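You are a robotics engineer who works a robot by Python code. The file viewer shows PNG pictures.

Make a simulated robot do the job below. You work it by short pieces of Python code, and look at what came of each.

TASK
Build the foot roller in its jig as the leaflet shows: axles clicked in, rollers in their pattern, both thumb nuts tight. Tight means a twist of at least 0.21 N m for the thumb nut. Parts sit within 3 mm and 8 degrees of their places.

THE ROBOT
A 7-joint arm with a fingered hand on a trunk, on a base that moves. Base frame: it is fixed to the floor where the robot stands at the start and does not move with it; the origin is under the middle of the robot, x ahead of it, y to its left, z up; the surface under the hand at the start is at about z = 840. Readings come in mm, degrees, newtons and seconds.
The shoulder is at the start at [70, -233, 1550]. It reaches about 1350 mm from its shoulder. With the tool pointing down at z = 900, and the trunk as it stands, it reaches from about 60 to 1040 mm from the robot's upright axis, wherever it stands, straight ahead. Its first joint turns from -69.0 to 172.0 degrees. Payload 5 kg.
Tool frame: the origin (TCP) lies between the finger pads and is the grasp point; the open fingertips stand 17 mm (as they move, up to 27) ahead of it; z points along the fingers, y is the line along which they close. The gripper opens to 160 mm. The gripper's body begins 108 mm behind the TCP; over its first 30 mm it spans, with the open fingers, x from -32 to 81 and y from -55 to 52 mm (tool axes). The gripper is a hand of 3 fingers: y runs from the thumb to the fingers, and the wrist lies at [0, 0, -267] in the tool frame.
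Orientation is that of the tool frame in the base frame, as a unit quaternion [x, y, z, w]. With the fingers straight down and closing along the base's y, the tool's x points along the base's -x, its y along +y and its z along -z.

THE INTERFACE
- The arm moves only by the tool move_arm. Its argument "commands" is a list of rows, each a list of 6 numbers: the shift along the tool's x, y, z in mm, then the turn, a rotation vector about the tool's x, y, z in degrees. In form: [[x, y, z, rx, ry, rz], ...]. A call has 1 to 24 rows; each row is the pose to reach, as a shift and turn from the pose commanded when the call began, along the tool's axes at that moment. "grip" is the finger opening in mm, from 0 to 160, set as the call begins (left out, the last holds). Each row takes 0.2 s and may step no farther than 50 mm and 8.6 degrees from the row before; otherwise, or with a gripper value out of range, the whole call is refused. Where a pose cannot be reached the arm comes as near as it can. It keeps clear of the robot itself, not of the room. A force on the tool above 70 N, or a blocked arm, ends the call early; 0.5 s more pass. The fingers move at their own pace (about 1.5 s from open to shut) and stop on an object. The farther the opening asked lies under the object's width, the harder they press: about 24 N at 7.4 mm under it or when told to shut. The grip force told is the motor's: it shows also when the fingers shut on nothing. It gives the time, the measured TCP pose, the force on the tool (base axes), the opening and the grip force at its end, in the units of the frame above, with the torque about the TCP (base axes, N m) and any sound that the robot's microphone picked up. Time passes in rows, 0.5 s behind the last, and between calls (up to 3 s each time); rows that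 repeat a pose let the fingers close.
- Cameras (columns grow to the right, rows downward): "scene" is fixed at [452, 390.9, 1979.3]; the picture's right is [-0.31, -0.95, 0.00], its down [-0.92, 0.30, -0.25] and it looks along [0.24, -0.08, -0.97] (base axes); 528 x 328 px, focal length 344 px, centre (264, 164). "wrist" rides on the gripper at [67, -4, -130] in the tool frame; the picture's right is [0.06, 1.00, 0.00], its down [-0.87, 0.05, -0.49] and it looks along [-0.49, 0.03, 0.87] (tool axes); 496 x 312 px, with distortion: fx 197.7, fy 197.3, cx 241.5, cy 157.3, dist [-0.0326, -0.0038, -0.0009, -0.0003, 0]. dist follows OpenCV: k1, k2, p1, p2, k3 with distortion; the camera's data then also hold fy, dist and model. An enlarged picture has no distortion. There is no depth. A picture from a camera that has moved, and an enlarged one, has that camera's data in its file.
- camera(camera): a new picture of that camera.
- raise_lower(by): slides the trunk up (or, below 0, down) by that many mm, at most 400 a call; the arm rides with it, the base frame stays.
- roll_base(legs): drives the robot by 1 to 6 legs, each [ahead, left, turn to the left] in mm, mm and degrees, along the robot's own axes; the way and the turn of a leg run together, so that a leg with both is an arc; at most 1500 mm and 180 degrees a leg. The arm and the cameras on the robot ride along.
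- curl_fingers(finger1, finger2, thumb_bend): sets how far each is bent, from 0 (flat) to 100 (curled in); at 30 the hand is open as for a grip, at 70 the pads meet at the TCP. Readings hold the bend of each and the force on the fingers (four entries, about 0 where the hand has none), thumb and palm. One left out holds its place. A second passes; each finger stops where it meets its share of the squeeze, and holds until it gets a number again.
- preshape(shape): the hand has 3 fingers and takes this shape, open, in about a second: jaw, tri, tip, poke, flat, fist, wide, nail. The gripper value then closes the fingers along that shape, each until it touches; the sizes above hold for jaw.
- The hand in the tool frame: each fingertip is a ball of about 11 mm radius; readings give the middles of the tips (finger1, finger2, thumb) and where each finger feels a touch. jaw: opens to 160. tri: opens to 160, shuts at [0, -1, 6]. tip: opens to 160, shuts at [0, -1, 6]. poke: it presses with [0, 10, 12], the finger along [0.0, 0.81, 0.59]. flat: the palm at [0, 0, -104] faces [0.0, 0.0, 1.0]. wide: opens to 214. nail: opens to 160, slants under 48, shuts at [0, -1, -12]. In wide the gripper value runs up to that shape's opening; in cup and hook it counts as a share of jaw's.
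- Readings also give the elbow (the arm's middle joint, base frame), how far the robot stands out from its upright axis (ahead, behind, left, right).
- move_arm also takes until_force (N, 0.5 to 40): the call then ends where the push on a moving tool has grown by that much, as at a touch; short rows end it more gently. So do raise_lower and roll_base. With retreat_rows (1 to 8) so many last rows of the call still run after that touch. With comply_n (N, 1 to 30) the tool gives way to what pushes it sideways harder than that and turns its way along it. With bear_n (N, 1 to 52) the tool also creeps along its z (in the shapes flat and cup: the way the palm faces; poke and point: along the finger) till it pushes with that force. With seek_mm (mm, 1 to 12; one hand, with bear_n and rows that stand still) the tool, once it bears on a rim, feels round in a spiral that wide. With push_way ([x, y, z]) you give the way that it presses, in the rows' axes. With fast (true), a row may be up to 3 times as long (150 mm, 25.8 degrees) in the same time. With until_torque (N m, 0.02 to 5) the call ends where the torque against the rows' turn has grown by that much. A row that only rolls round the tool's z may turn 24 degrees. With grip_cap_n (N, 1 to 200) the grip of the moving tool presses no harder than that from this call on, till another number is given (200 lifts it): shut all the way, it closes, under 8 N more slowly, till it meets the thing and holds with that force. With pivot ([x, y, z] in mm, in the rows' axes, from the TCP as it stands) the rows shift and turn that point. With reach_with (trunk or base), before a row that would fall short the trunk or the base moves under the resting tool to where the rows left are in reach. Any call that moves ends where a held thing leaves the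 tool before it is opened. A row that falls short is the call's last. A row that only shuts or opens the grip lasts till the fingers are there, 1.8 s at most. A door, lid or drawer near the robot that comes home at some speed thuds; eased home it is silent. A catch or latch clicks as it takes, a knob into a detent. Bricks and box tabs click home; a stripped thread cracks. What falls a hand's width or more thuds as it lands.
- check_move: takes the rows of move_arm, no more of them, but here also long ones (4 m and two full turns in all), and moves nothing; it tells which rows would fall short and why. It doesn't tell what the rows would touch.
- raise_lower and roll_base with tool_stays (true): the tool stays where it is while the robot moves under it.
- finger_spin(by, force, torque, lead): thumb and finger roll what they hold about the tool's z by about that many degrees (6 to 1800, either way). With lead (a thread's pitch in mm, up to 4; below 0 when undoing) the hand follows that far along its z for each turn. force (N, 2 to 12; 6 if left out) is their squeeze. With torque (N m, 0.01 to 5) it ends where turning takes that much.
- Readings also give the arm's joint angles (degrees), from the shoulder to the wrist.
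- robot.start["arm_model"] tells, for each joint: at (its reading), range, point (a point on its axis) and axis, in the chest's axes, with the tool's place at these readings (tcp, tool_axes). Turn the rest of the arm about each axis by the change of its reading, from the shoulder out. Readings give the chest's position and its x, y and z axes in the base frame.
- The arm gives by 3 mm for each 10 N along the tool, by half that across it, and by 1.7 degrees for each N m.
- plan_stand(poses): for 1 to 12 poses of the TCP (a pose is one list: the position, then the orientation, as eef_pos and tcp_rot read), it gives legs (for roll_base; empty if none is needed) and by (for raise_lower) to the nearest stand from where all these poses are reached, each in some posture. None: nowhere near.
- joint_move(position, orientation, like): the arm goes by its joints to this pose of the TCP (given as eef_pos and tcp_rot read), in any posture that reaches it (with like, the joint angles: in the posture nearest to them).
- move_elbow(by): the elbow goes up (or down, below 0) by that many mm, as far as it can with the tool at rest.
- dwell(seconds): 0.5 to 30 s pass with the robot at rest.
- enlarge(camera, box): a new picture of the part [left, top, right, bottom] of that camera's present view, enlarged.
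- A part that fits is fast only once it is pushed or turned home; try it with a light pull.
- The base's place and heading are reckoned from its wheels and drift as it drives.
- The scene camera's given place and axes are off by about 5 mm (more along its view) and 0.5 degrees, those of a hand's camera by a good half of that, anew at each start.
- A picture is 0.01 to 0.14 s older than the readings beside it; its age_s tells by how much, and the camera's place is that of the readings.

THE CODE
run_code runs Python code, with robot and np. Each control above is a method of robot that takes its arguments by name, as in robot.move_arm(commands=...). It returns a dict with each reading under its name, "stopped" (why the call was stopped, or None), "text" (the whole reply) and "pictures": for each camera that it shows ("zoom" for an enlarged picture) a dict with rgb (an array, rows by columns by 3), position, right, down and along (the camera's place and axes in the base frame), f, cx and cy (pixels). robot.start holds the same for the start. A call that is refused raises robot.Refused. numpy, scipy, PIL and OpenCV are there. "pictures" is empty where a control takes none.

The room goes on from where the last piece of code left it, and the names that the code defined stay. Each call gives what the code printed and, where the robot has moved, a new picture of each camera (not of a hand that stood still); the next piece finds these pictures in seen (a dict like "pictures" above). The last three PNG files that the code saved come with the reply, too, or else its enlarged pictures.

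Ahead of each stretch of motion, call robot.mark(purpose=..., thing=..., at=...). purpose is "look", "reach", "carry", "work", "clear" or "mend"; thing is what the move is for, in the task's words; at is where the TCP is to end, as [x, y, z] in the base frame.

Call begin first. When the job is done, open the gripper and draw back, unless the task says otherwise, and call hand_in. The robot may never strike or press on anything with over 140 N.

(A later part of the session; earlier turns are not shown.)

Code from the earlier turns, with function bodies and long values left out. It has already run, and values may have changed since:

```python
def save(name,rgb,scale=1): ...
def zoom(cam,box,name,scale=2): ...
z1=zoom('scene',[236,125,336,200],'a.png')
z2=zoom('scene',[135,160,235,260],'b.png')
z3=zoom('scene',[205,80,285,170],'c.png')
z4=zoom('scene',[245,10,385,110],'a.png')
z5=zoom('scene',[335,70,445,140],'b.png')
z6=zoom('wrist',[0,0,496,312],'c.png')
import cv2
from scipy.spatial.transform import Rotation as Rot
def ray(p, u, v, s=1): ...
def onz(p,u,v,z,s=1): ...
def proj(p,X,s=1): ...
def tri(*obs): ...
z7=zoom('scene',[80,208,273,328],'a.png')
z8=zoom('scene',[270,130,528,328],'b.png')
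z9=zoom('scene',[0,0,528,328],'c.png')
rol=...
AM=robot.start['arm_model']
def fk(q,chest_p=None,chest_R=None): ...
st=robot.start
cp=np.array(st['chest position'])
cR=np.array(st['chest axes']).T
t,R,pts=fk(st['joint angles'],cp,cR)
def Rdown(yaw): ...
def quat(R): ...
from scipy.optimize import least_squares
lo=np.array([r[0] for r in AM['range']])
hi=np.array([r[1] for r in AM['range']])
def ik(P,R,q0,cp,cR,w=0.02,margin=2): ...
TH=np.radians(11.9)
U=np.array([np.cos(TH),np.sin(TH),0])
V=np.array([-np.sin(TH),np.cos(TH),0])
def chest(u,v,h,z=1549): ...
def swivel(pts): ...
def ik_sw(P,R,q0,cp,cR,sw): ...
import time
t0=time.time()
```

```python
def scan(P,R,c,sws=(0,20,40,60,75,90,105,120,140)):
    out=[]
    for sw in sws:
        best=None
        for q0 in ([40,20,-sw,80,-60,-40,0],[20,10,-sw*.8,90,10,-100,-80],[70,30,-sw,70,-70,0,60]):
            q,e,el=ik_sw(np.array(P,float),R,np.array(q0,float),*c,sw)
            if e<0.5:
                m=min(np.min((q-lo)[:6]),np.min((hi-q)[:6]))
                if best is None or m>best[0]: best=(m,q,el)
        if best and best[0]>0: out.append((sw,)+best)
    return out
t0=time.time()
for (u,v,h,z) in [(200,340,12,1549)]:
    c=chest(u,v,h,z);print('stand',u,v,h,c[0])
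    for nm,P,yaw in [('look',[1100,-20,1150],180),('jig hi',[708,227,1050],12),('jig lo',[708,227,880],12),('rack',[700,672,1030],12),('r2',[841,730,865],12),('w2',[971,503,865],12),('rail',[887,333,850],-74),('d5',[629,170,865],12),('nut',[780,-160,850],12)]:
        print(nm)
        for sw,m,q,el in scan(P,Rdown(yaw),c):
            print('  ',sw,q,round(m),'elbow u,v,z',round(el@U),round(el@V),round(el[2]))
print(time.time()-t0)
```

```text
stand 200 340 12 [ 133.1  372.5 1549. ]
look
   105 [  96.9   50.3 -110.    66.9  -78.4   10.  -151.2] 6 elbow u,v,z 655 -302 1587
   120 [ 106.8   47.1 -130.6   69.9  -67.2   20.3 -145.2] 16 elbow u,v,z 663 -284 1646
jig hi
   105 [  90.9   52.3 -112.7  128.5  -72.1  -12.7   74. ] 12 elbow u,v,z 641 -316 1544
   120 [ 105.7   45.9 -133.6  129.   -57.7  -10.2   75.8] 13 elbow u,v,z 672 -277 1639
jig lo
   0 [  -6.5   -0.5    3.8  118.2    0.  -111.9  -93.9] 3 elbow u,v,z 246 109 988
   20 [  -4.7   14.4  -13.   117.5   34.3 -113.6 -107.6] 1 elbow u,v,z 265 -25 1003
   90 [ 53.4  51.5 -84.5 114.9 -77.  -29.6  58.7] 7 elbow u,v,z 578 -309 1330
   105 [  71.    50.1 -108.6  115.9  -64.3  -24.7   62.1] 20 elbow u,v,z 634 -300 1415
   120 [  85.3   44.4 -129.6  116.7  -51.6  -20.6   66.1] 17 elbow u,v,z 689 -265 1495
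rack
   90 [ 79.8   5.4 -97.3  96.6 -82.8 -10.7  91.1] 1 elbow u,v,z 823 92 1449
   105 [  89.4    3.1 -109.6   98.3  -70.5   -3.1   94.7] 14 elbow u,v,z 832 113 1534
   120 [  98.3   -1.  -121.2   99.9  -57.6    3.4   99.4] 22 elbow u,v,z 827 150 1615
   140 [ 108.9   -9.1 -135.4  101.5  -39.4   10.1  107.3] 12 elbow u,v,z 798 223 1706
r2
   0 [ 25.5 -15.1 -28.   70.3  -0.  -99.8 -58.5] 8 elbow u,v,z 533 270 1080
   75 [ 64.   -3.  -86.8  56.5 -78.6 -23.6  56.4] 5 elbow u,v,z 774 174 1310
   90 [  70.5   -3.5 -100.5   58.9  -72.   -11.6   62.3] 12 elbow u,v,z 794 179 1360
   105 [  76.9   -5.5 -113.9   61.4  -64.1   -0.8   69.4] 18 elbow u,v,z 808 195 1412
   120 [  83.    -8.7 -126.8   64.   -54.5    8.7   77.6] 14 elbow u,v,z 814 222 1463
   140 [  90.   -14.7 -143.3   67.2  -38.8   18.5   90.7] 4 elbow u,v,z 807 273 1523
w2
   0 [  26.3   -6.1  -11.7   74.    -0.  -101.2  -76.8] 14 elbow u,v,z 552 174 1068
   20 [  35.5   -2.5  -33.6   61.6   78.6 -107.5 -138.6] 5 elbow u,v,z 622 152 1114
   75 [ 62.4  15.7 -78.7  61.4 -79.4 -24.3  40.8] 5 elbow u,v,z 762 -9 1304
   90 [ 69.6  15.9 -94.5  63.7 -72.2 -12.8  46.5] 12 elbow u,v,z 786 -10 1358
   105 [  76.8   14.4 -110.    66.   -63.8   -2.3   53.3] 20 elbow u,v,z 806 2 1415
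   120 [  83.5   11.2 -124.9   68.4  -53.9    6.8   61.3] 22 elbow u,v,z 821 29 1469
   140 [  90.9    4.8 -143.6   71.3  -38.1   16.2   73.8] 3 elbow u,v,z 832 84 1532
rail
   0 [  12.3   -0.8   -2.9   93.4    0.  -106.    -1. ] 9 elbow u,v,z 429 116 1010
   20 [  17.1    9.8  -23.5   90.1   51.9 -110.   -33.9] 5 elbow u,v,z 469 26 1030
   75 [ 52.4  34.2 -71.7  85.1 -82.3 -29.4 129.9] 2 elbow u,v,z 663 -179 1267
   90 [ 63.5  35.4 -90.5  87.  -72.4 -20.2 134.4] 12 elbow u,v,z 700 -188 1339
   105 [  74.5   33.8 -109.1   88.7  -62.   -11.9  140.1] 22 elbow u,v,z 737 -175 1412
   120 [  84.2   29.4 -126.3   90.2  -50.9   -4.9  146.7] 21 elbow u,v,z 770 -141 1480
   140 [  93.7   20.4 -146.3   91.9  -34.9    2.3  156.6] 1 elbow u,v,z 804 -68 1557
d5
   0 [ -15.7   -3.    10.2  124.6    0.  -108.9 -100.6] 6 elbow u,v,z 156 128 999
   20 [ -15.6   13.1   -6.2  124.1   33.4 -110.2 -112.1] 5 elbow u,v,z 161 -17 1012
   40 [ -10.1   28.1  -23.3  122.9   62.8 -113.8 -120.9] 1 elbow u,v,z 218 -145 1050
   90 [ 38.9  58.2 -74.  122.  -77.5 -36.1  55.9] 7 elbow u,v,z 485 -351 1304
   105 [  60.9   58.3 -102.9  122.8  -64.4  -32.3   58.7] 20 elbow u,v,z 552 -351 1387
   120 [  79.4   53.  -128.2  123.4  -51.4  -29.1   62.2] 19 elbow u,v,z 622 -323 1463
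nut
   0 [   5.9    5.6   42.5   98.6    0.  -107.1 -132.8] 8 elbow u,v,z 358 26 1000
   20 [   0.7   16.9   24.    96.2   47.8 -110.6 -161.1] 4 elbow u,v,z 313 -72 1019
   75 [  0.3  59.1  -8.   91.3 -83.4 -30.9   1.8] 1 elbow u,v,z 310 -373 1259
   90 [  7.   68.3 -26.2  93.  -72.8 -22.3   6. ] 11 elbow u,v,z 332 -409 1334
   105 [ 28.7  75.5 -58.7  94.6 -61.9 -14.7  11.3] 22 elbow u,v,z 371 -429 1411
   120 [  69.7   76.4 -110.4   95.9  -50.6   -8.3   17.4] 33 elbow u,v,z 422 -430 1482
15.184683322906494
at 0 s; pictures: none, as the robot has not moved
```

```python
from scipy.spatial.transform import Slerp
from scipy.interpolate import PchipInterpolator
class G: pass
g=G(); g.P=np.array(st['eef_pos'],float); g.R=Rot.from_quat(st['tcp_rot']).as_matrix(); g.last=st; g.log=[]
def Rori(yaw,tilt=0,tdir=0):
    # tilt: fingers lean toward base direction tdir (deg)
    ax=np.array([np.sin(np.radians(tdir)),-np.cos(np.radians(tdir)),0])
    return Rot.from_rotvec(ax*np.radians(tilt)).as_matrix()@Rdown(yaw)
def yaw_of(R): return np.degrees(np.arctan2(-R[0,1],R[1,1]))
def rows_for(poses):
    out=[]
    for P,R in poses:
        out.append(list(g.R.T@(np.asarray(P,float)-g.P))+list(np.degrees(Rot.from_matrix(g.R.T@R).as_rotvec())))
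    return [[round(float(x),3) for x in r] for r in out]
def curve(wps,step=45,ang=8.0,ease=True):
    # wps: list of [x,y,z,yaw,(tilt,tdir)], first = present pose
    W=np.array([list(w)+[0]*(6-len(w)) for w in wps],float)
    d=np.maximum(np.linalg.norm(np.diff(W[:,:3],axis=0),axis=1)/step,np.linalg.norm(np.diff(W[:,3:5],axis=0),axis=1)/ang)
    s=np.r_[0,np.cumsum(np.maximum(d,1e-3))]
    f=PchipInterpolator(s,W); ss=np.linspace(0,s[-1],600); D=f(ss)
    dd=np.maximum(np.linalg.norm(np.diff(D[:,:3],axis=0),axis=1)/step,np.linalg.norm(np.diff(D[:,3:5],axis=0),axis=1)/ang)
    L=np.r_[0,np.cumsum(dd+1e-9)]; n=max(1,int(np.ceil(L[-1]-1e-3)))
    if ease and n>=2:
        w=np.ones(n+1); w[0]=.6; w[-1]=.4; w=np.cumsum(w); tt=w/w[-1]*L[-1]
    else: tt=np.linspace(0,L[-1],n+1)[1:]
    Q=f(np.interp(tt,L,ss))
    return [(q[:3],Rori(q[3],q[4],q[5])) for q in Q]
def brief(r):
    R=Rot.from_quat(r['tcp_rot']).as_matrix()
    print('t',r['t'],'pos',r['eef_pos'],'yaw %.1f'%yaw_of(R),'zaxis',np.round(R[:,2],3).tolist(),'F',r['ft_force'],'T',r['wrist_torque'],'gap',r['finger_gap'],'gf',r['grasp_force'],'stopped',r['stopped'])
    print('   q',r['joint angles'],'elbow v %.0f z %.0f'%(np.array(r['elbow'])@V,r['elbow'][2]),'ff',r['finger forces'],'tips',r['fingertips'])
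    known=set(st.keys())
    ex={k:v for k,v in r.items() if k not in known}
    if ex: print('   ',ex)
def sync(r):
    g.P=np.array(r['eef_pos'],float); g.R=Rot.from_quat(r['tcp_rot']).as_matrix()
def run(poses,quiet=False,**kw):
    for i in range(0,len(poses),24):
        ch=poses[i:i+24]
        r=robot.move_arm(commands=rows_for(ch),**kw); g.last=r; g.log.append(r['text'])
        if r['stopped'] or any(k in kw for k in('bear_n','comply_n','seek_mm')): sync(r)
        else: g.P=np.array(ch[-1][0],float); g.R=ch[-1][1]
        if not quiet or r['stopped']: brief(r)
        if r['stopped']: break
    return r
def chk(poses):
    if len(poses)>24:
        idx=np.unique(np.linspace(0,len(poses)-1,24).round().astype(int)); poses=[poses[i] for i in idx]
    r=robot.check_move(commands=rows_for(poses)); print(r['text']); return r
print(Rori(0,15,0)[:,2])
path=curve([[*g.P,0,0,0],[938,-147,1135,-8,13,0],[965,-125,1195,-55,17,0],[1040,-70,1225,-125,8,0],[1098,-20,1230,-183,0,0]],ang=8.4)
print(len(path))
q=np.array(st['joint angles'],float)
for P,R in path:
    q,e,el=ik_sw(P,R,q,cp,cR,0); print(P,q,round(e,1),round(el@V))
chk(path)
```

```text
[ 0.3  0.  -1. ]
24
[ 944.7 -150.3 1087. ] [  39.1   -3.4   -4.2   79.3   -1.1 -113.9  -81.7] 0.0 -286
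[ 938.6 -148.  1125.9] [  37.1   -3.4   -4.5   87.1   -3.  -112.6  -75.6] 0.0 -283
[ 939.2 -144.1 1150.8] [  37.4   -3.6   -4.7   89.4   -3.7 -112.8  -66.9] 0.0 -282
[ 943.  -140.5 1165.2] [  38.1   -3.8   -4.8   89.9   -4.2 -112.9  -58. ] 0.0 -281
[ 947.9 -136.9 1175.4] [  38.8   -4.    -4.9   89.8   -4.5 -112.8  -49.2] 0.0 -280
[ 953.4 -133.2 1183.2] [  39.5   -4.2   -5.    89.4   -4.9 -112.6  -40.4] 0.0 -279
[ 959.3 -129.2 1189.7] [  40.3   -4.4   -5.1   88.7   -5.1 -112.4  -31.6] 0.0 -278
[ 965.4 -124.7 1195.4] [  41.1   -4.6   -5.2   87.8   -5.4 -112.3  -22.8] 0.0 -277
[ 972.3 -119.4 1200.7] [  42.2   -4.9   -5.4   86.4   -5.5 -112.3  -14.1] 0.0 -276
[ 980.3 -113.6 1205.6] [  43.5   -5.2   -5.5   84.6   -5.5 -112.5   -5.5] 0.0 -274
[ 989.1 -107.3 1210.1] [  45.    -5.6   -5.5   82.2   -5.3 -112.7    3. ] 0.0 -273
[ 998.5 -100.6 1214. ] [  46.7   -6.    -5.6   79.5   -5.  -112.9   11.4] 0.0 -271
[1008.2  -93.7 1217.5] [  48.5   -6.4   -5.6   76.6   -4.7 -113.1   19.7] 0.0 -269
[1017.9  -86.7 1220.4] [  50.4   -6.8   -5.6   73.4   -4.3 -113.1   27.9] 0.0 -267
[1027.5  -79.7 1222.8] [  52.2   -7.3   -5.6   70.    -3.9 -113.    36.2] 0.0 -265
[1036.6  -72.7 1224.5] [  54.    -7.7   -5.6   66.7   -3.6 -112.8   44.4] 0.0 -263
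[1045.2  -65.8 1225.7] [  55.7   -8.1   -5.5   63.5   -3.3 -112.4   52.8] 0.0 -261
[1053.7  -58.9 1226.8] [  57.4   -8.5   -5.4   60.1   -2.9 -111.8   61. ] 0.0 -259
[1062.   -51.9 1227.8] [  59.3   -8.9   -5.3   56.5   -2.5 -111.2   69.3] 0.0 -256
[1070.4  -44.8 1228.6] [  61.2   -9.4   -5.1   52.6   -2.1 -110.4   77.5] 0.0 -254
[1078.6  -37.6 1229.3] [  63.4   -9.8   -4.9   48.3   -1.6 -109.4   85.6] 0.0 -251
[1086.7  -30.3 1229.7] [  65.7  -10.3   -4.6   43.5   -1.  -108.1   93.7] 0.0 -248
[1094.8  -23.  1230. ] [  68.4  -10.8   -4.2   38.    -0.3 -106.4  101.6] 0.0 -246
[1098.  -20. 1230.] [  69.7  -11.    -4.    35.5    0.  -105.6  104.7] 0.0 -244
would fall short: row 24 (row 24: joint 4, 7 at its end (1 is at the shoulder); short by 2.0 mm and 34.0 degrees; another posture of the arm reaches the last pose; with reach_with the robot looks for a place from which the rows are in reach)
fingertips at the last pose, as now bent (base frame): [[1107.0, -110.0, 1224.0], [1077.0, -108.0, 1224.0], [1101.0, 73.0, 1225.0]]
at 0 s; pictures: scene, wrist
```

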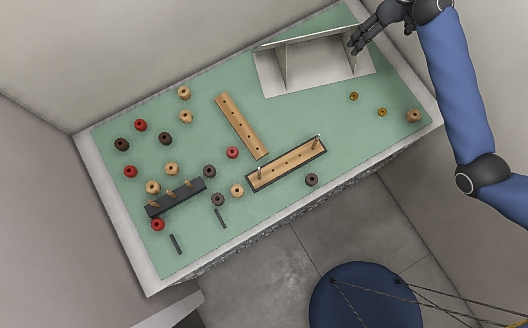

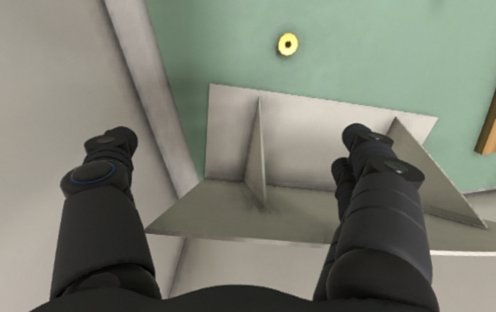

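```python
path=curve([[*g.P,0,0,0],[936,-147,1138,-6,14,0],[962,-125,1195,-55,18,0],[1040,-70,1222,-125,8,0],[1098,-20,1225,-179,0,0]],ang=8.4)
r=chk(path)
if 'short' not in r['text'].split('\n')[0] or 'no row' in r['text']:
    robot.mark(purpose='look',thing='leaflet',at=[1098,-20,1225])
    r=run(path)
    L1=zoom('wrist',[100,40,390,222],'a.png')
```

```text
every row is in reach
fingertips at the last pose, as now bent (base frame): [[1113.0, -109.0, 1219.0], [1083.0, -109.0, 1219.0], [1095.0, 73.0, 1220.0]]
t 6.1 pos [1095.1, -18.5, 1225.7] yaw -179.0 zaxis [0.002, 0.004, -1.0] F [0.1, -0.3, 0.4] T [0.01, 0.02, -0.03] gap 160.0 gf 0.0 stopped None
   q [76.0, -13.7, -13.9, 22.1, 52.8, -102.9, 53.5] elbow v -213 z 1453 ff [0.0, 0.0, 0.0, 0.0, 0.0, 0.1] tips [[15.2, 88.9, 6.1], [-15.1, 89.1, 6.3], [0.2, -91.8, 4.7]]
    {"joints allow a turn about the tool's z of": [120.0, -320.0]}
at 6 s; pictures: scene, wrist, a.png
```

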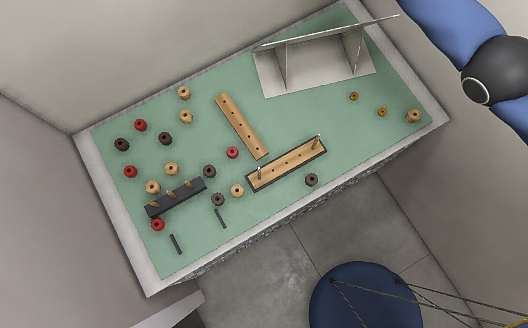

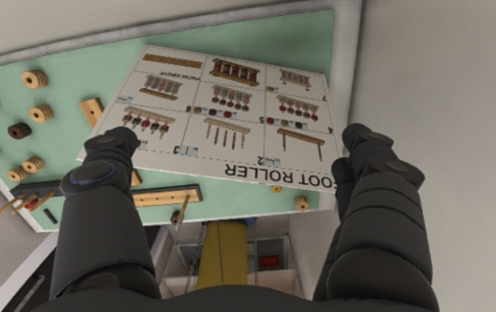

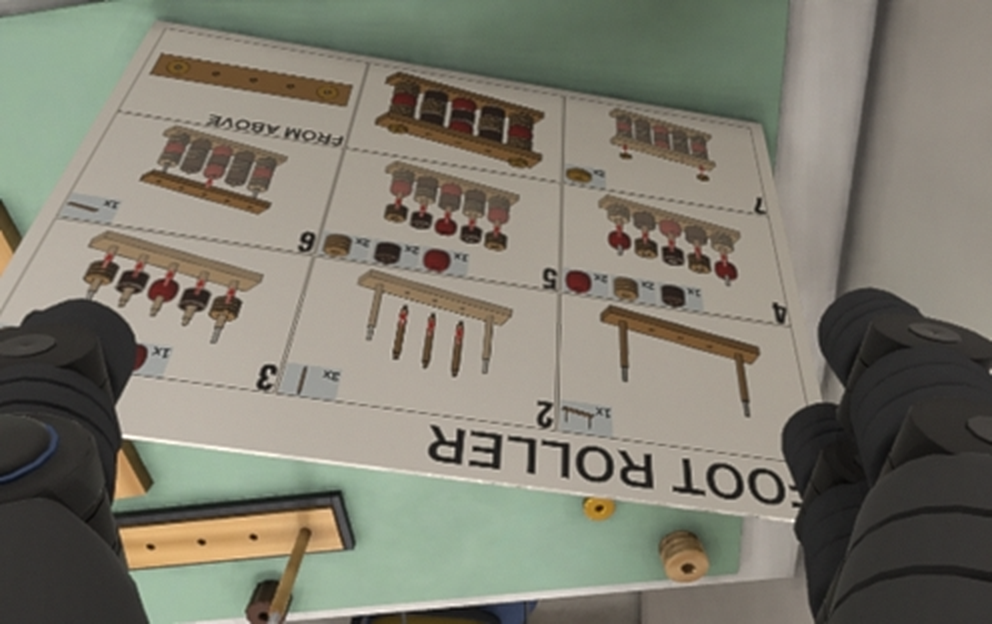

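```python
W1=g.last['pictures']['wrist']; S1=g.last['pictures']['scene']
# leaflet plane from its corners
bl=onz(L1,762,122,842,2); br=onz(L1,156,21,842,2); print(bl,br,np.linalg.norm(bl-br))
ex=(br-bl)/np.linalg.norm(br-bl); back=np.cross([0,0,1.],ex); 
if back[0]>0: back=-back
ey=back*np.sin(np.radians(28))+np.array([0,0,np.cos(np.radians(28))])
def rect(x0,x1,y0,y1,ppm=5):
    xs=np.arange(x0,x1,1/ppm); ys=np.arange(y1,y0,-1/ppm)
    Xg,Yg=np.meshgrid(xs,ys); Pw=bl+Xg[...,None]*ex+Yg[...,None]*ey
    c=np.array([proj(W1,Pw[i,j]) for i in(0,-1) for j in(0,-1)])
    box=[int(max(0,c[:,0].min()-3)),int(max(0,c[:,1].min()-3)),int(c[:,0].max()+3),int(c[:,1].max()+3)]
    p=robot.enlarge(camera='wrist',box=box)['pictures']['zoom']
    X=Pw-p['position']; zz=X@p['along']
    mu=(p['cx']+p['f']*(X@p['right'])/zz).astype(np.float32); mv=(p['cy']+p['f']*(X@p['down'])/zz).astype(np.float32)
    return cv2.remap(np.asarray(p['rgb']).astype(np.uint8),mu,mv,cv2.INTER_CUBIC)
def row(y0,y1): return np.hstack([rect(x,x+140,y0,y1,4) for x in(0,140,280)])
save('a.png',row(165,265)); save('b.png',row(82,182)); save('c.png',row(0,100))
```

```text
Traceback (most recent call last):
  File "code12", line 2, in <module>
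    W1=g.last['pictures']['wrist']; S1=g.last['pictures']['scene']
       ~~~~~~~~~~~~~~~~~~^^^^^^^^^
KeyError: 'wrist'
at 6 s; pictures: none, as the robot has not moved
```

```python
def cam(c): return robot.camera(camera=c)['pictures'][c]
W1=cam('wrist'); S1=cam('scene')
bl=onz(L1,762,122,842,2); br=onz(L1,156,21,842,2); print(bl,br,np.linalg.norm(bl-br))
ex=(br-bl)/np.linalg.norm(br-bl); back=np.cross([0,0,1.],ex); 
if back[0]>0: back=-back
ey=back*np.sin(np.radians(28))+np.array([0,0,np.cos(np.radians(28))])
def rect(x0,x1,y0,y1,ppm=5):
    xs=np.arange(x0,x1,1/ppm); ys=np.arange(y1,y0,-1/ppm)
    Xg,Yg=np.meshgrid(xs,ys); Pw=bl+Xg[...,None]*ex+Yg[...,None]*ey
    c=np.array([proj(W1,Pw[i,j]) for i in(0,-1) for j in(0,-1)])
    box=[int(max(0,c[:,0].min()-3)),int(max(0,c[:,1].min()-3)),int(c[:,0].max()+3),int(c[:,1].max()+3)]
    p=robot.enlarge(camera='wrist',box=box)['pictures']['zoom']
    X=Pw-p['position']; zz=X@p['along']
    mu=(p['cx']+p['f']*(X@p['right'])/zz).astype(np.float32); mv=(p['cy']+p['f']*(X@p['down'])/zz).astype(np.float32)
    return cv2.remap(np.asarray(p['rgb']).astype(np.uint8),mu,mv,cv2.INTER_CUBIC)
def row(y0,y1): return np.hstack([rect(x,x+140,y0,y1,4) for x in(0,140,280)])
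save('a.png',row(165,275)); save('b.png',row(82,192)); save('c.png',row(0,110))
```

```text
[1125.  -219.6  842. ] [1153.2  209.1  842. ] 429.6247634886247
at 6 s; pictures: a.png, b.png, c.png
```

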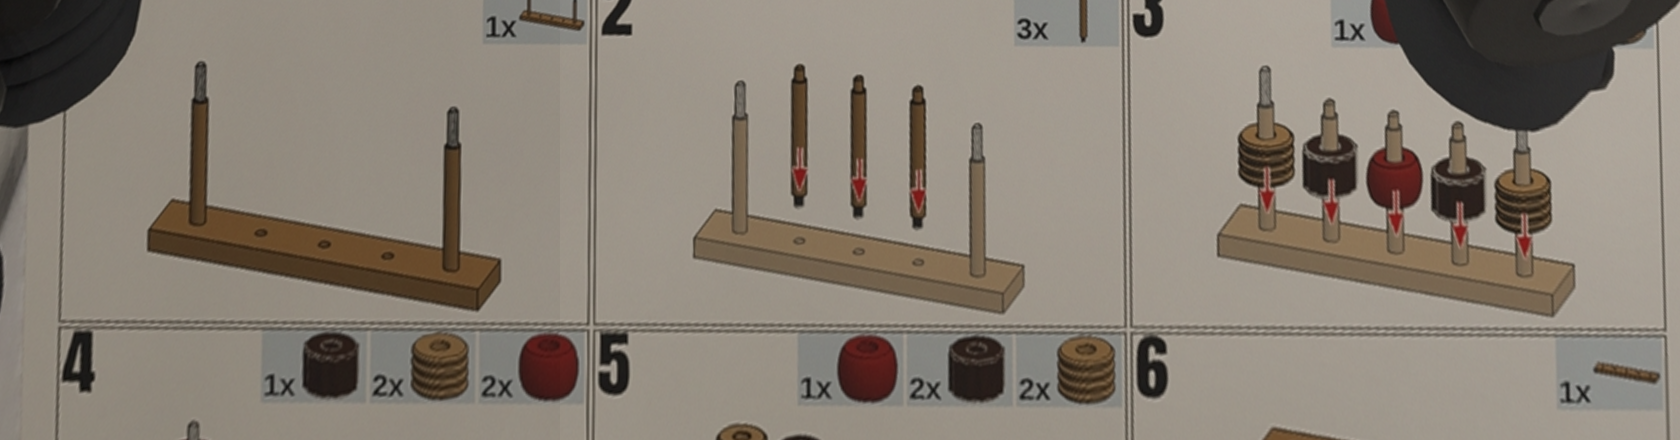

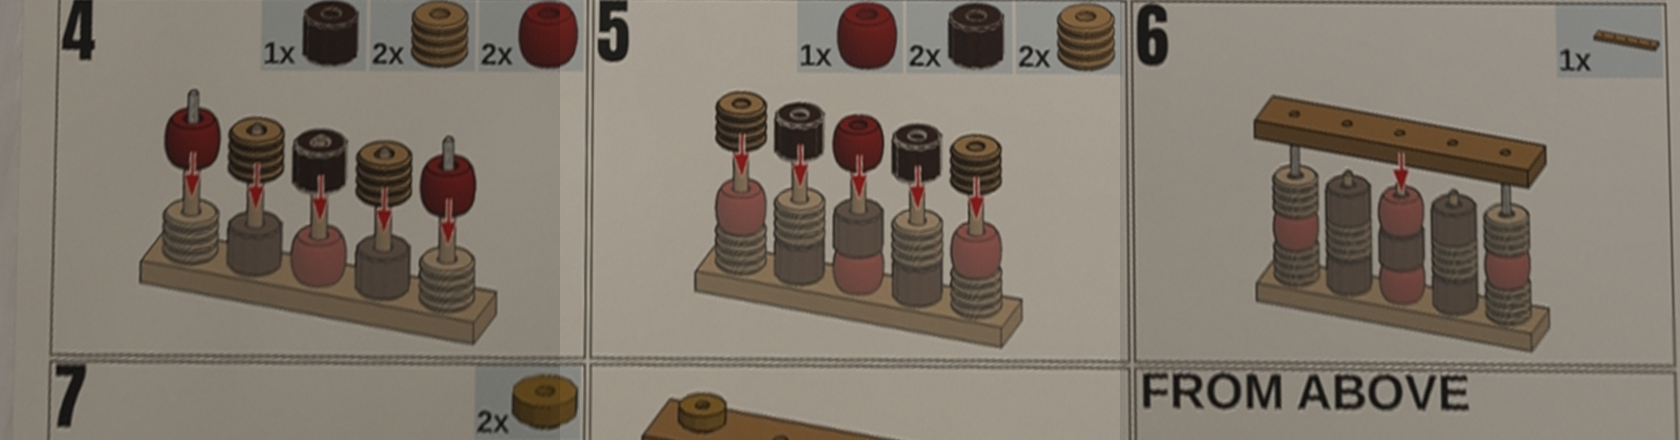

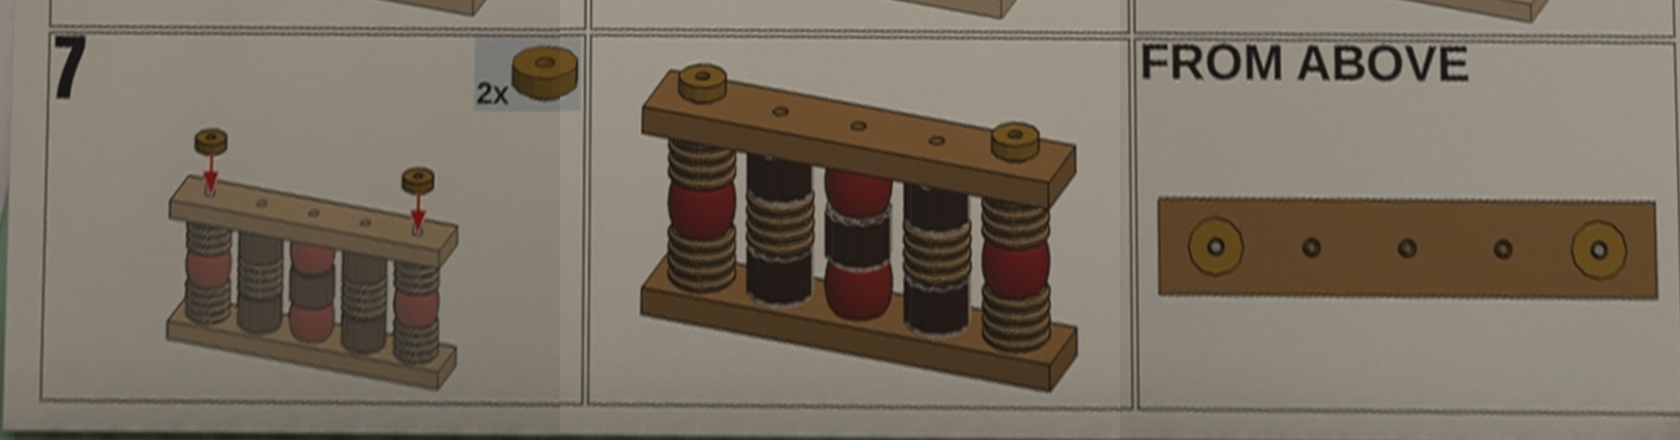

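```python
save('a.png',rect(160,285,180,300,8)); save('b.png',np.hstack([rect(x,x+140,240,320,4) for x in(0,140,280)]))
z10=zoom('scene',[140,172,210,222],'c.png')
```

```text
at 6 s; pictures: a.png, b.png, c.png
```

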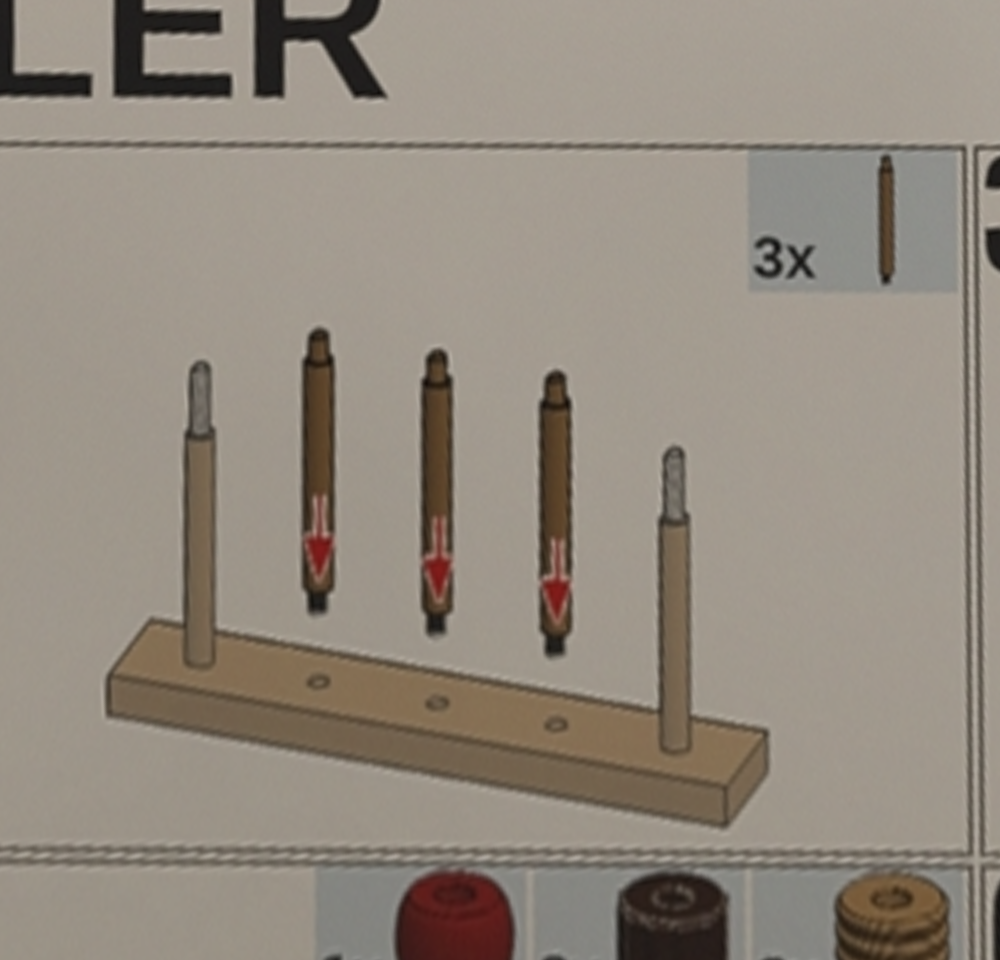

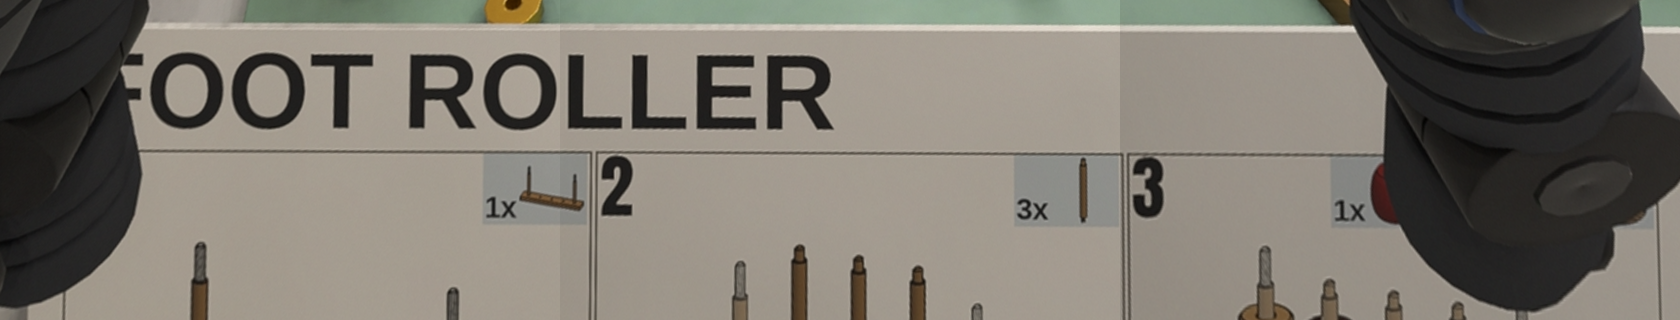

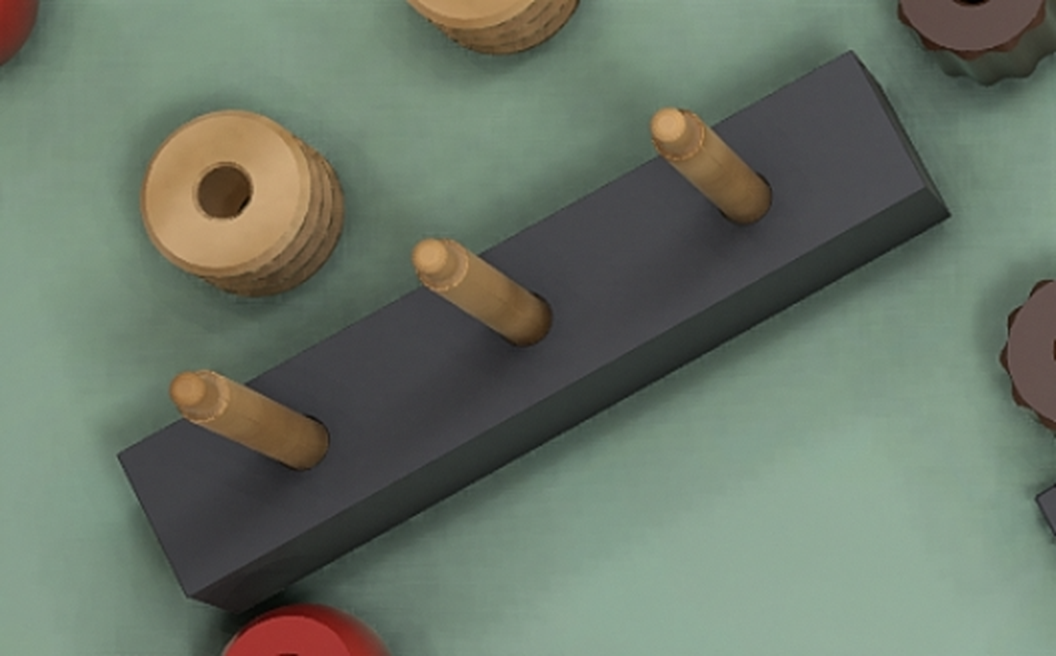

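```python
from scipy.ndimage import map_coordinates, gaussian_filter
from scipy.optimize import minimize
def projN(p,X):
    X=np.asarray(X,float)-p['position']; zz=X@p['along']
    return np.stack([p['cx']+p['f']*(X@p['right'])/zz,p['cy']+p['f']*(X@p['down'])/zz],-1)
def zoom_at(c,base,X,mag=6):
    H,Wd=base['rgb'].shape[:2]; u,v=proj(base,X); w,h=Wd/mag,H/mag
    l=min(max(0,u-w/2),Wd-w); t=min(max(0,v-h/2),H-h)
    return robot.enlarge(camera=c,box=[int(l),int(t),int(l)+int(round(w)),int(t)+int(round(h))])['pictures']['zoom']
ANG=np.linspace(0,2*np.pi,72,endpoint=False); CS=np.c_[np.cos(ANG),np.sin(ANG),0*ANG]
def circ_score(p,img,c,r,dr,sel=None):
    a=projN(p,c+(r-dr)*CS); b=projN(p,c+(r+dr)*CS)
    d=np.zeros(len(CS))
    for k in range(3):
        d+=(map_coordinates(img[k],[a[:,1],a[:,0]],order=1,mode='nearest')-map_coordinates(img[k],[b[:,1],b[:,0]],order=1,mode='nearest'))**2
    d=d**0.25
    return d.mean() if sel is None else d[sel].mean()
def fit_circ(p,c,r,span=3,fix_r=False,dr=0.5,sel=None):
    img=[gaussian_filter(np.asarray(p['rgb'],float)[...,k],0.7) for k in range(3)]
    c=np.array(c,float); best=None
    n=int(2*span/0.6)+1
    for dx in np.linspace(-span,span,n):
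        for dy in np.linspace(-span,span,n):
            s=circ_score(p,img,c+[dx,dy,0],r,dr*1.4,sel)
            if best is None or s>best[0]: best=(s,dx,dy)
    f=lambda x:-circ_score(p,img,c+[x[0],x[1],0],r if fix_r else x[2],dr,sel)
    x0=np.array([best[1],best[2],r]); s=minimize(f,x0,method='Nelder-Mead',options=dict(initial_simplex=np.vstack([x0,x0+np.eye(3)*0.4]),xatol=0.01,fatol=1e-4))
    return c+[s.x[0],s.x[1],0],(r if fix_r else s.x[2]),-s.fun
def crop(p,circles,size=260,mag=2,center=None):
    im=cv2.resize(np.asarray(p['rgb']).astype(np.uint8),None,fx=mag,fy=mag,interpolation=cv2.INTER_CUBIC)
    for c,r in circles:
        for q in (projN(p,np.array(c)+r*CS[::3])+.5)*mag-.5: cv2.circle(im,(int(round(q[0])),int(round(q[1]))),1,(0,255,255),-1)
    m=(projN(p,np.array(circles[0][0] if center is None else center))+.5)*mag
    return cv2.getRectSubPix(im,(size,size),(float(m[0]),float(m[1])))
def sheet(ims,n=5):
    ims=list(ims)
    while len(ims)%n: ims.append(np.zeros_like(ims[0]))
    return np.vstack([np.hstack(ims[i:i+n]) for i in range(0,len(ims),n)])
SC={}; ims=[]
for k,uv in rol.items():
    c=onz(z9,*uv,876,2); p=zoom_at('scene',S1,c)
    c,r,s=fit_circ(p,c,6.7,span=4); SC[k]=(c,r,p); print(k,c,round(r,2),round(s,1)); ims.append(crop(p,[(c,r),(c,20)]))
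save('a.png',sheet(ims))
ims=[]
for k,c,r in [('h2',[697.8,278.3,855],4.2),('h3',[708.5,227.1,855],4.2),('h4',[719.4,175.6,855],4.2),('t1',[988.4,362.2,855],4.5),('t2',[938,347.6,855],4.5),('t3',[887.4,333.1,855],4.5),('t4',[837.3,319,855],4.5),('t5',[786.9,304.9,855],4.5),('n1',onz(z5,194,238,852,2),3.5),('n2',onz(z5,460,388,852,2),3.5),('p1',onz(z1,293,378,997,2),3),('p5',onz(z1,816,84,997,2),3),('a1',onz(z10,187,389,965,2),3.2),('a2',onz(z10,430,256,965,2),3.2),('a3',onz(z10,669,126,965,2),3.2)]:
    p=zoom_at('scene',S1,np.array(c,float)); c,r,s=fit_circ(p,c,r,span=1.5); SC[k]=(c,r,p); print(k,c,round(r,2),round(s,1)); ims.append(crop(p,[(c,r)],mag=3))
save('b.png',sheet(ims))
```

```text
w1 [1060.9  487.7  876. ] 6.7 9.9
w2 [972.9 504.8 876. ] 6.78 9.7
w3 [806.3 598.1 876. ] 6.81 10.3
w4 [764.7 672.3 876. ] 6.77 10.3
w5 [666.8 412.8 876. ] 6.69 10.8
w6 [ 728.8 -246.   876. ] 6.65 9.0
r1 [991.6 662.4 876. ] 6.72 7.9
r2 [841.1 731.6 876. ] 6.79 7.9
r3 [642.1 686.3 876. ] 6.82 8.0
r4 [798.2 389.6 876. ] 7.43 8.9
d1 [942.6 739.1 876. ] 6.73 6.9
d2 [916.8 593.1 876. ] 6.81 7.0
d3 [759.7 481.3 876. ] 7.46 8.2
d4 [660.6 480.9 876. ] 7.54 8.5
d5 [626.3 168.  876. ] 7.52 8.3
h2 [697.5 278.3 855. ] 4.36 12.0
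h3 [708.3 227.  855. ] 4.34 11.8
h4 [719.2 175.7 855. ] 4.35 11.7
t1 [988.3 361.9 855. ] 4.67 11.2
t2 [937.9 347.6 855. ] 4.69 11.5
t3 [887.5 333.3 855. ] 4.67 11.6
t4 [837.  319.1 855. ] 4.69 12.3
t5 [786.5 304.8 855. ] 4.71 12.5
n1 [867.8 -84.4 852. ] 4.23 8.4
n2 [ 779.9 -156.3  852. ] 4.26 8.8
p1 [685.6 329.6 997. ] 3.07 14.6
p5 [728.5 125.9 997. ] 2.94 13.3
a1 [698. 668. 965.] 3.44 6.2
a2 [710.6 608.9 965. ] 3.72 7.3
a3 [723.  549.5 965. ] 3.75 7.8
at 6 s; pictures: a.png, b.png
```

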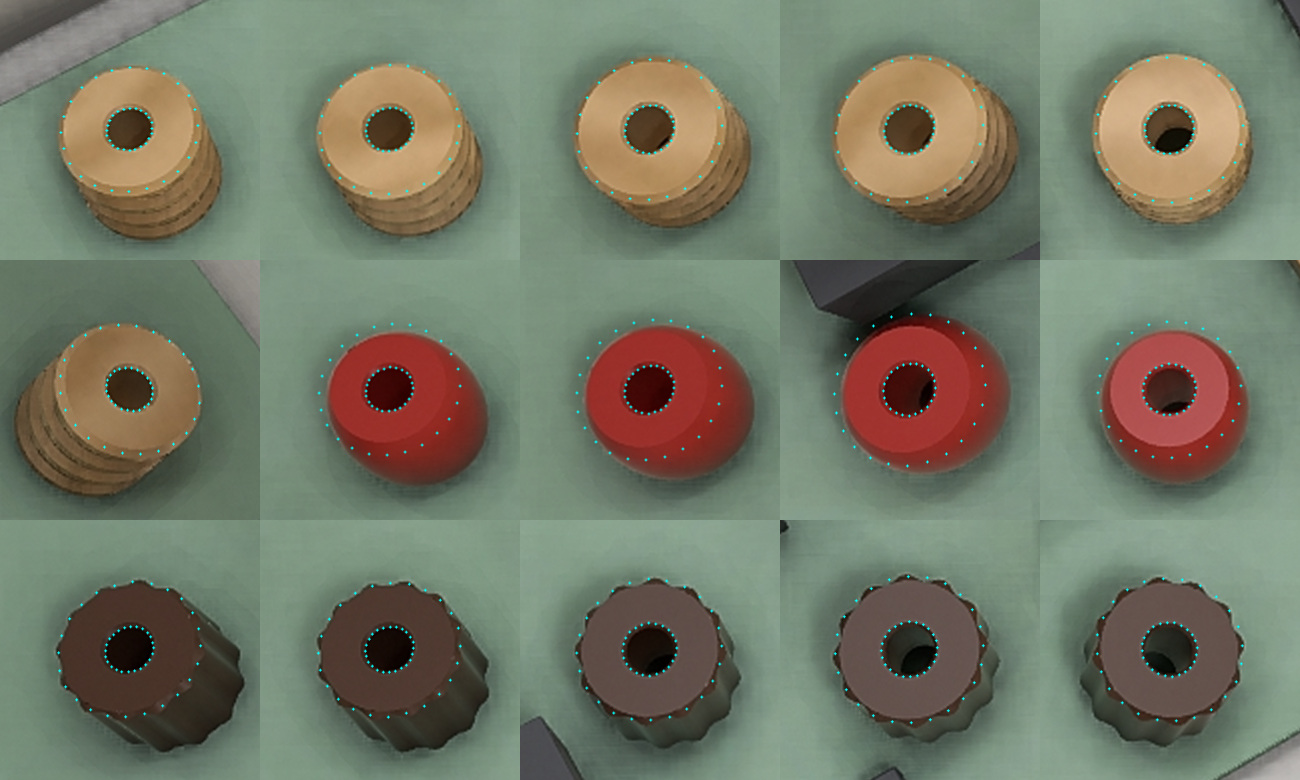

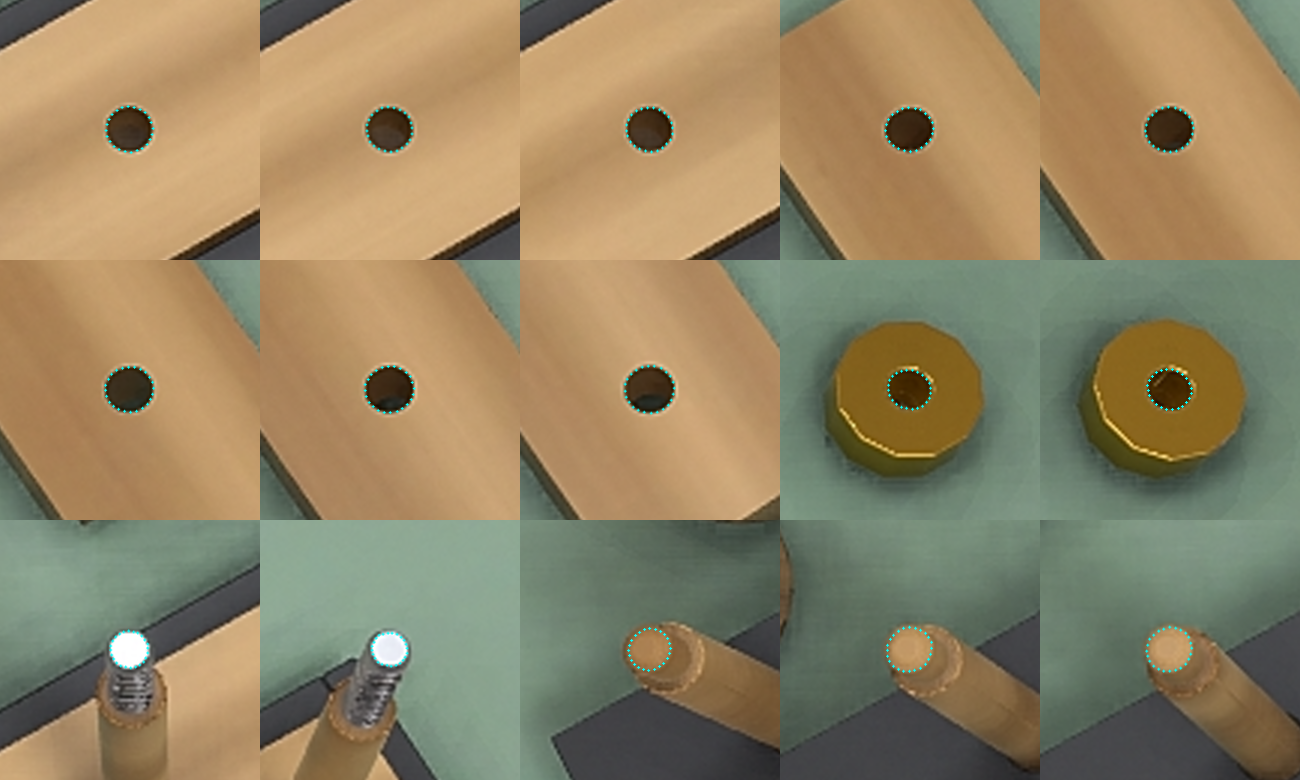

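```python
WC={}; ims=[]
for k in ['w1','w2','d2','w3','w4','w6','d5','h2','h3','h4','n2','p5','a1','a2','a3']:
    c0,r0,_=SC[k]; p=zoom_at('wrist',W1,c0)
    c,r,s=fit_circ(p,c0,r0,span=9,dr=0.7,fix_r=True); WC[k]=(c,r,p); print(k,c,c-c0,round(s,1)); ims.append(crop(p,[(c,r)],mag=2))
save('a.png',sheet(ims))
```

```text
w1 [1062.8  489.5  876. ] [1.9 1.8 0. ] 11.5
w2 [973.8 507.3 876. ] [0.9 2.5 0. ] 11.0
d2 [917.  596.8 876. ] [0.1 3.7 0. ] 7.7
w3 [805.1 602.2 876. ] [-1.2  4.2  0. ] 10.5
w4 [762.8 677.6 876. ] [-2.   5.2  0. ] 9.6
w6 [ 726.  -250.7  876. ] [-2.7 -4.7  0. ] 9.6
d5 [621.7 168.9 876. ] [-4.7  0.8  0. ] 5.8
h2 [688.1 283.3 855. ] [-9.4  4.9  0. ] 12.0
h3 [699.1 231.  855. ] [-9.2  4.   0. ] 12.0
h4 [710.2 178.7 855. ] [-8.9  3.   0. ] 12.4
n2 [ 772.8 -159.3  852. ] [-7.1 -2.9  0. ] 10.2
p5 [727.4 124.4 997. ] [-1.1 -1.5  0. ] 9.2
a1 [701.2 662.  965. ] [ 3.2 -6.   0. ] 5.8
a2 [703.8 602.2 965. ] [-6.7 -6.7  0. ] 5.4
a3 [725.6 540.8 965. ] [ 2.6 -8.6  0. ] 5.1
at 6 s; pictures: a.png
```

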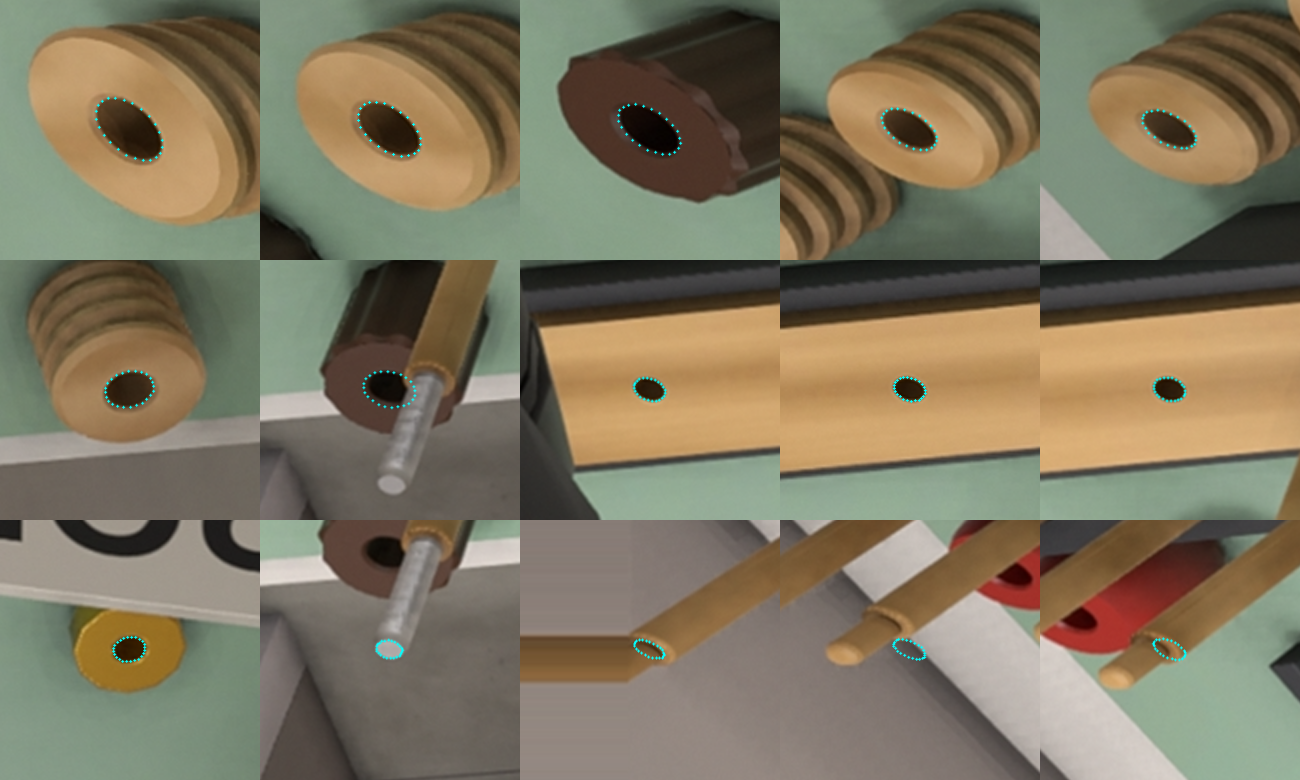

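```python
OBS=[]  # dict(name,cam,view,stand,pos,Rc,xy,w)
def camR(p):
    M=np.array([p['right'],p['down'],p['along']],float).T; u,_,vt=np.linalg.svd(M); return u@vt
def add_obs(name,cam_,p,X,view,stand=0,sig=0.15):
    Rc=camR(p); d=np.array([p['right'],p['down'],p['along']],float)@(np.asarray(X,float)-p['position'])
    OBS.append(dict(name=name,cam=cam_,view=view,stand=stand,pos=np.array(p['position'],float),Rc=Rc,xy=d[:2]/d[2],sig=sig,X=np.array(X,float)))
for k,(c,r,p) in SC.items():
    if k[0]=='a': continue
    add_obs(k,'scene',p,c+[0,0,0],'S',sig=0.25)
for k in ['w1','w2','d2','w3','w4','w6','h2','h3','h4','n2','p5']:
    c,r,p=WC[k]; add_obs(k,'wrist',p,c,'W1',sig=0.3)
for k in WC:
    if k[0]!='a':
        X,e=tri((SC[k][2]['position'],(lambda d:d/np.linalg.norm(d))(SC[k][0]-SC[k][2]['position'])),(WC[k][2]['position'],(lambda d:d/np.linalg.norm(d))(WC[k][0]-WC[k][2]['position'])))
        print(k,X,np.round(e,1))
# axle tips
for k,off in [('a2',(846-780-130,655-520-130)),('a3',(1115-1040-130,680-520-130))]:
    c,r,p=WC[k]; uv=projN(p,c)+np.array(off)/2
    print(k,tri((SC[k][2]['position'],(lambda d:d/np.linalg.norm(d))(SC[k][0]-SC[k][2]['position'])),ray(p,*uv)))
# start wrist picture
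ims=[]
for k in ['n1','t1','t2']:
    c0=SC[k][0]; c,r,s=fit_circ(z6,c0,SC[k][1],span=9,dr=1.2,fix_r=True); print(k,c,c-c0,s); ims.append(crop(z6,[(c,r)],mag=6))
    X,e=tri((SC[k][2]['position'],(lambda d:d/np.linalg.norm(d))(c0-SC[k][2]['position'])),(z6['position'],(lambda d:d/np.linalg.norm(d))(c-z6['position'])));print(X,e)
    add_obs(k,'wrist',z6,c,'W0',sig=0.8)
save('a.png',sheet(ims,3))
```

```text
w1 [1062.1  488.4  875.9] [1.2 1.2]
w2 [973.5 505.4 876.7] [1. 1.]
d2 [917.2 593.6 877.5] [1.1 1.1]
w3 [806.4 598.3 878.2] [1. 1.]
w4 [764.7 672.4 878.8] [1. 1.]
w6 [ 728.5 -247.6  877.5] [2.2 2.2]
d5 [625.6 168.1 879.2] [0.6 0.6]
h2 [695.7 278.9 862.8] [0.3 0.3]
h3 [706.3 227.7 862.6] [0.5 0.5]
h4 [717.2 176.5 862.3] [0.7 0.7]
n2 [ 778.1 -155.7  857.7] [1.9 1.9]
p5 [728.1 125.1 997.2] [0.9 0.9]
a2 (array([709.1, 607.7, 972.7]), [0.6679948128889949, 0.6679948128889253])
a3 (array([721.4, 548.8, 972.8]), [0.7312760253494313, 0.7312760253493306])
n1 [874.2 -87.  852. ] [ 6.4 -2.6  0. ] 12.724388970903695
[872.3 -86.6 844.5] [2.0084455827089953, 2.0084455827090726]
t1 [997.5 369.3 855. ] [9.2 7.4 0. ] 7.6666157553222165
[992.  362.3 857.4] [4.430077730224776, 4.430077730224615]
t2 [945.7 355.1 855. ] [7.9 7.5 0. ] 8.453548117268772
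[941.2 348.3 857.5] [4.112009363780041, 4.112009363779706]
at 6 s; pictures: a.png
```

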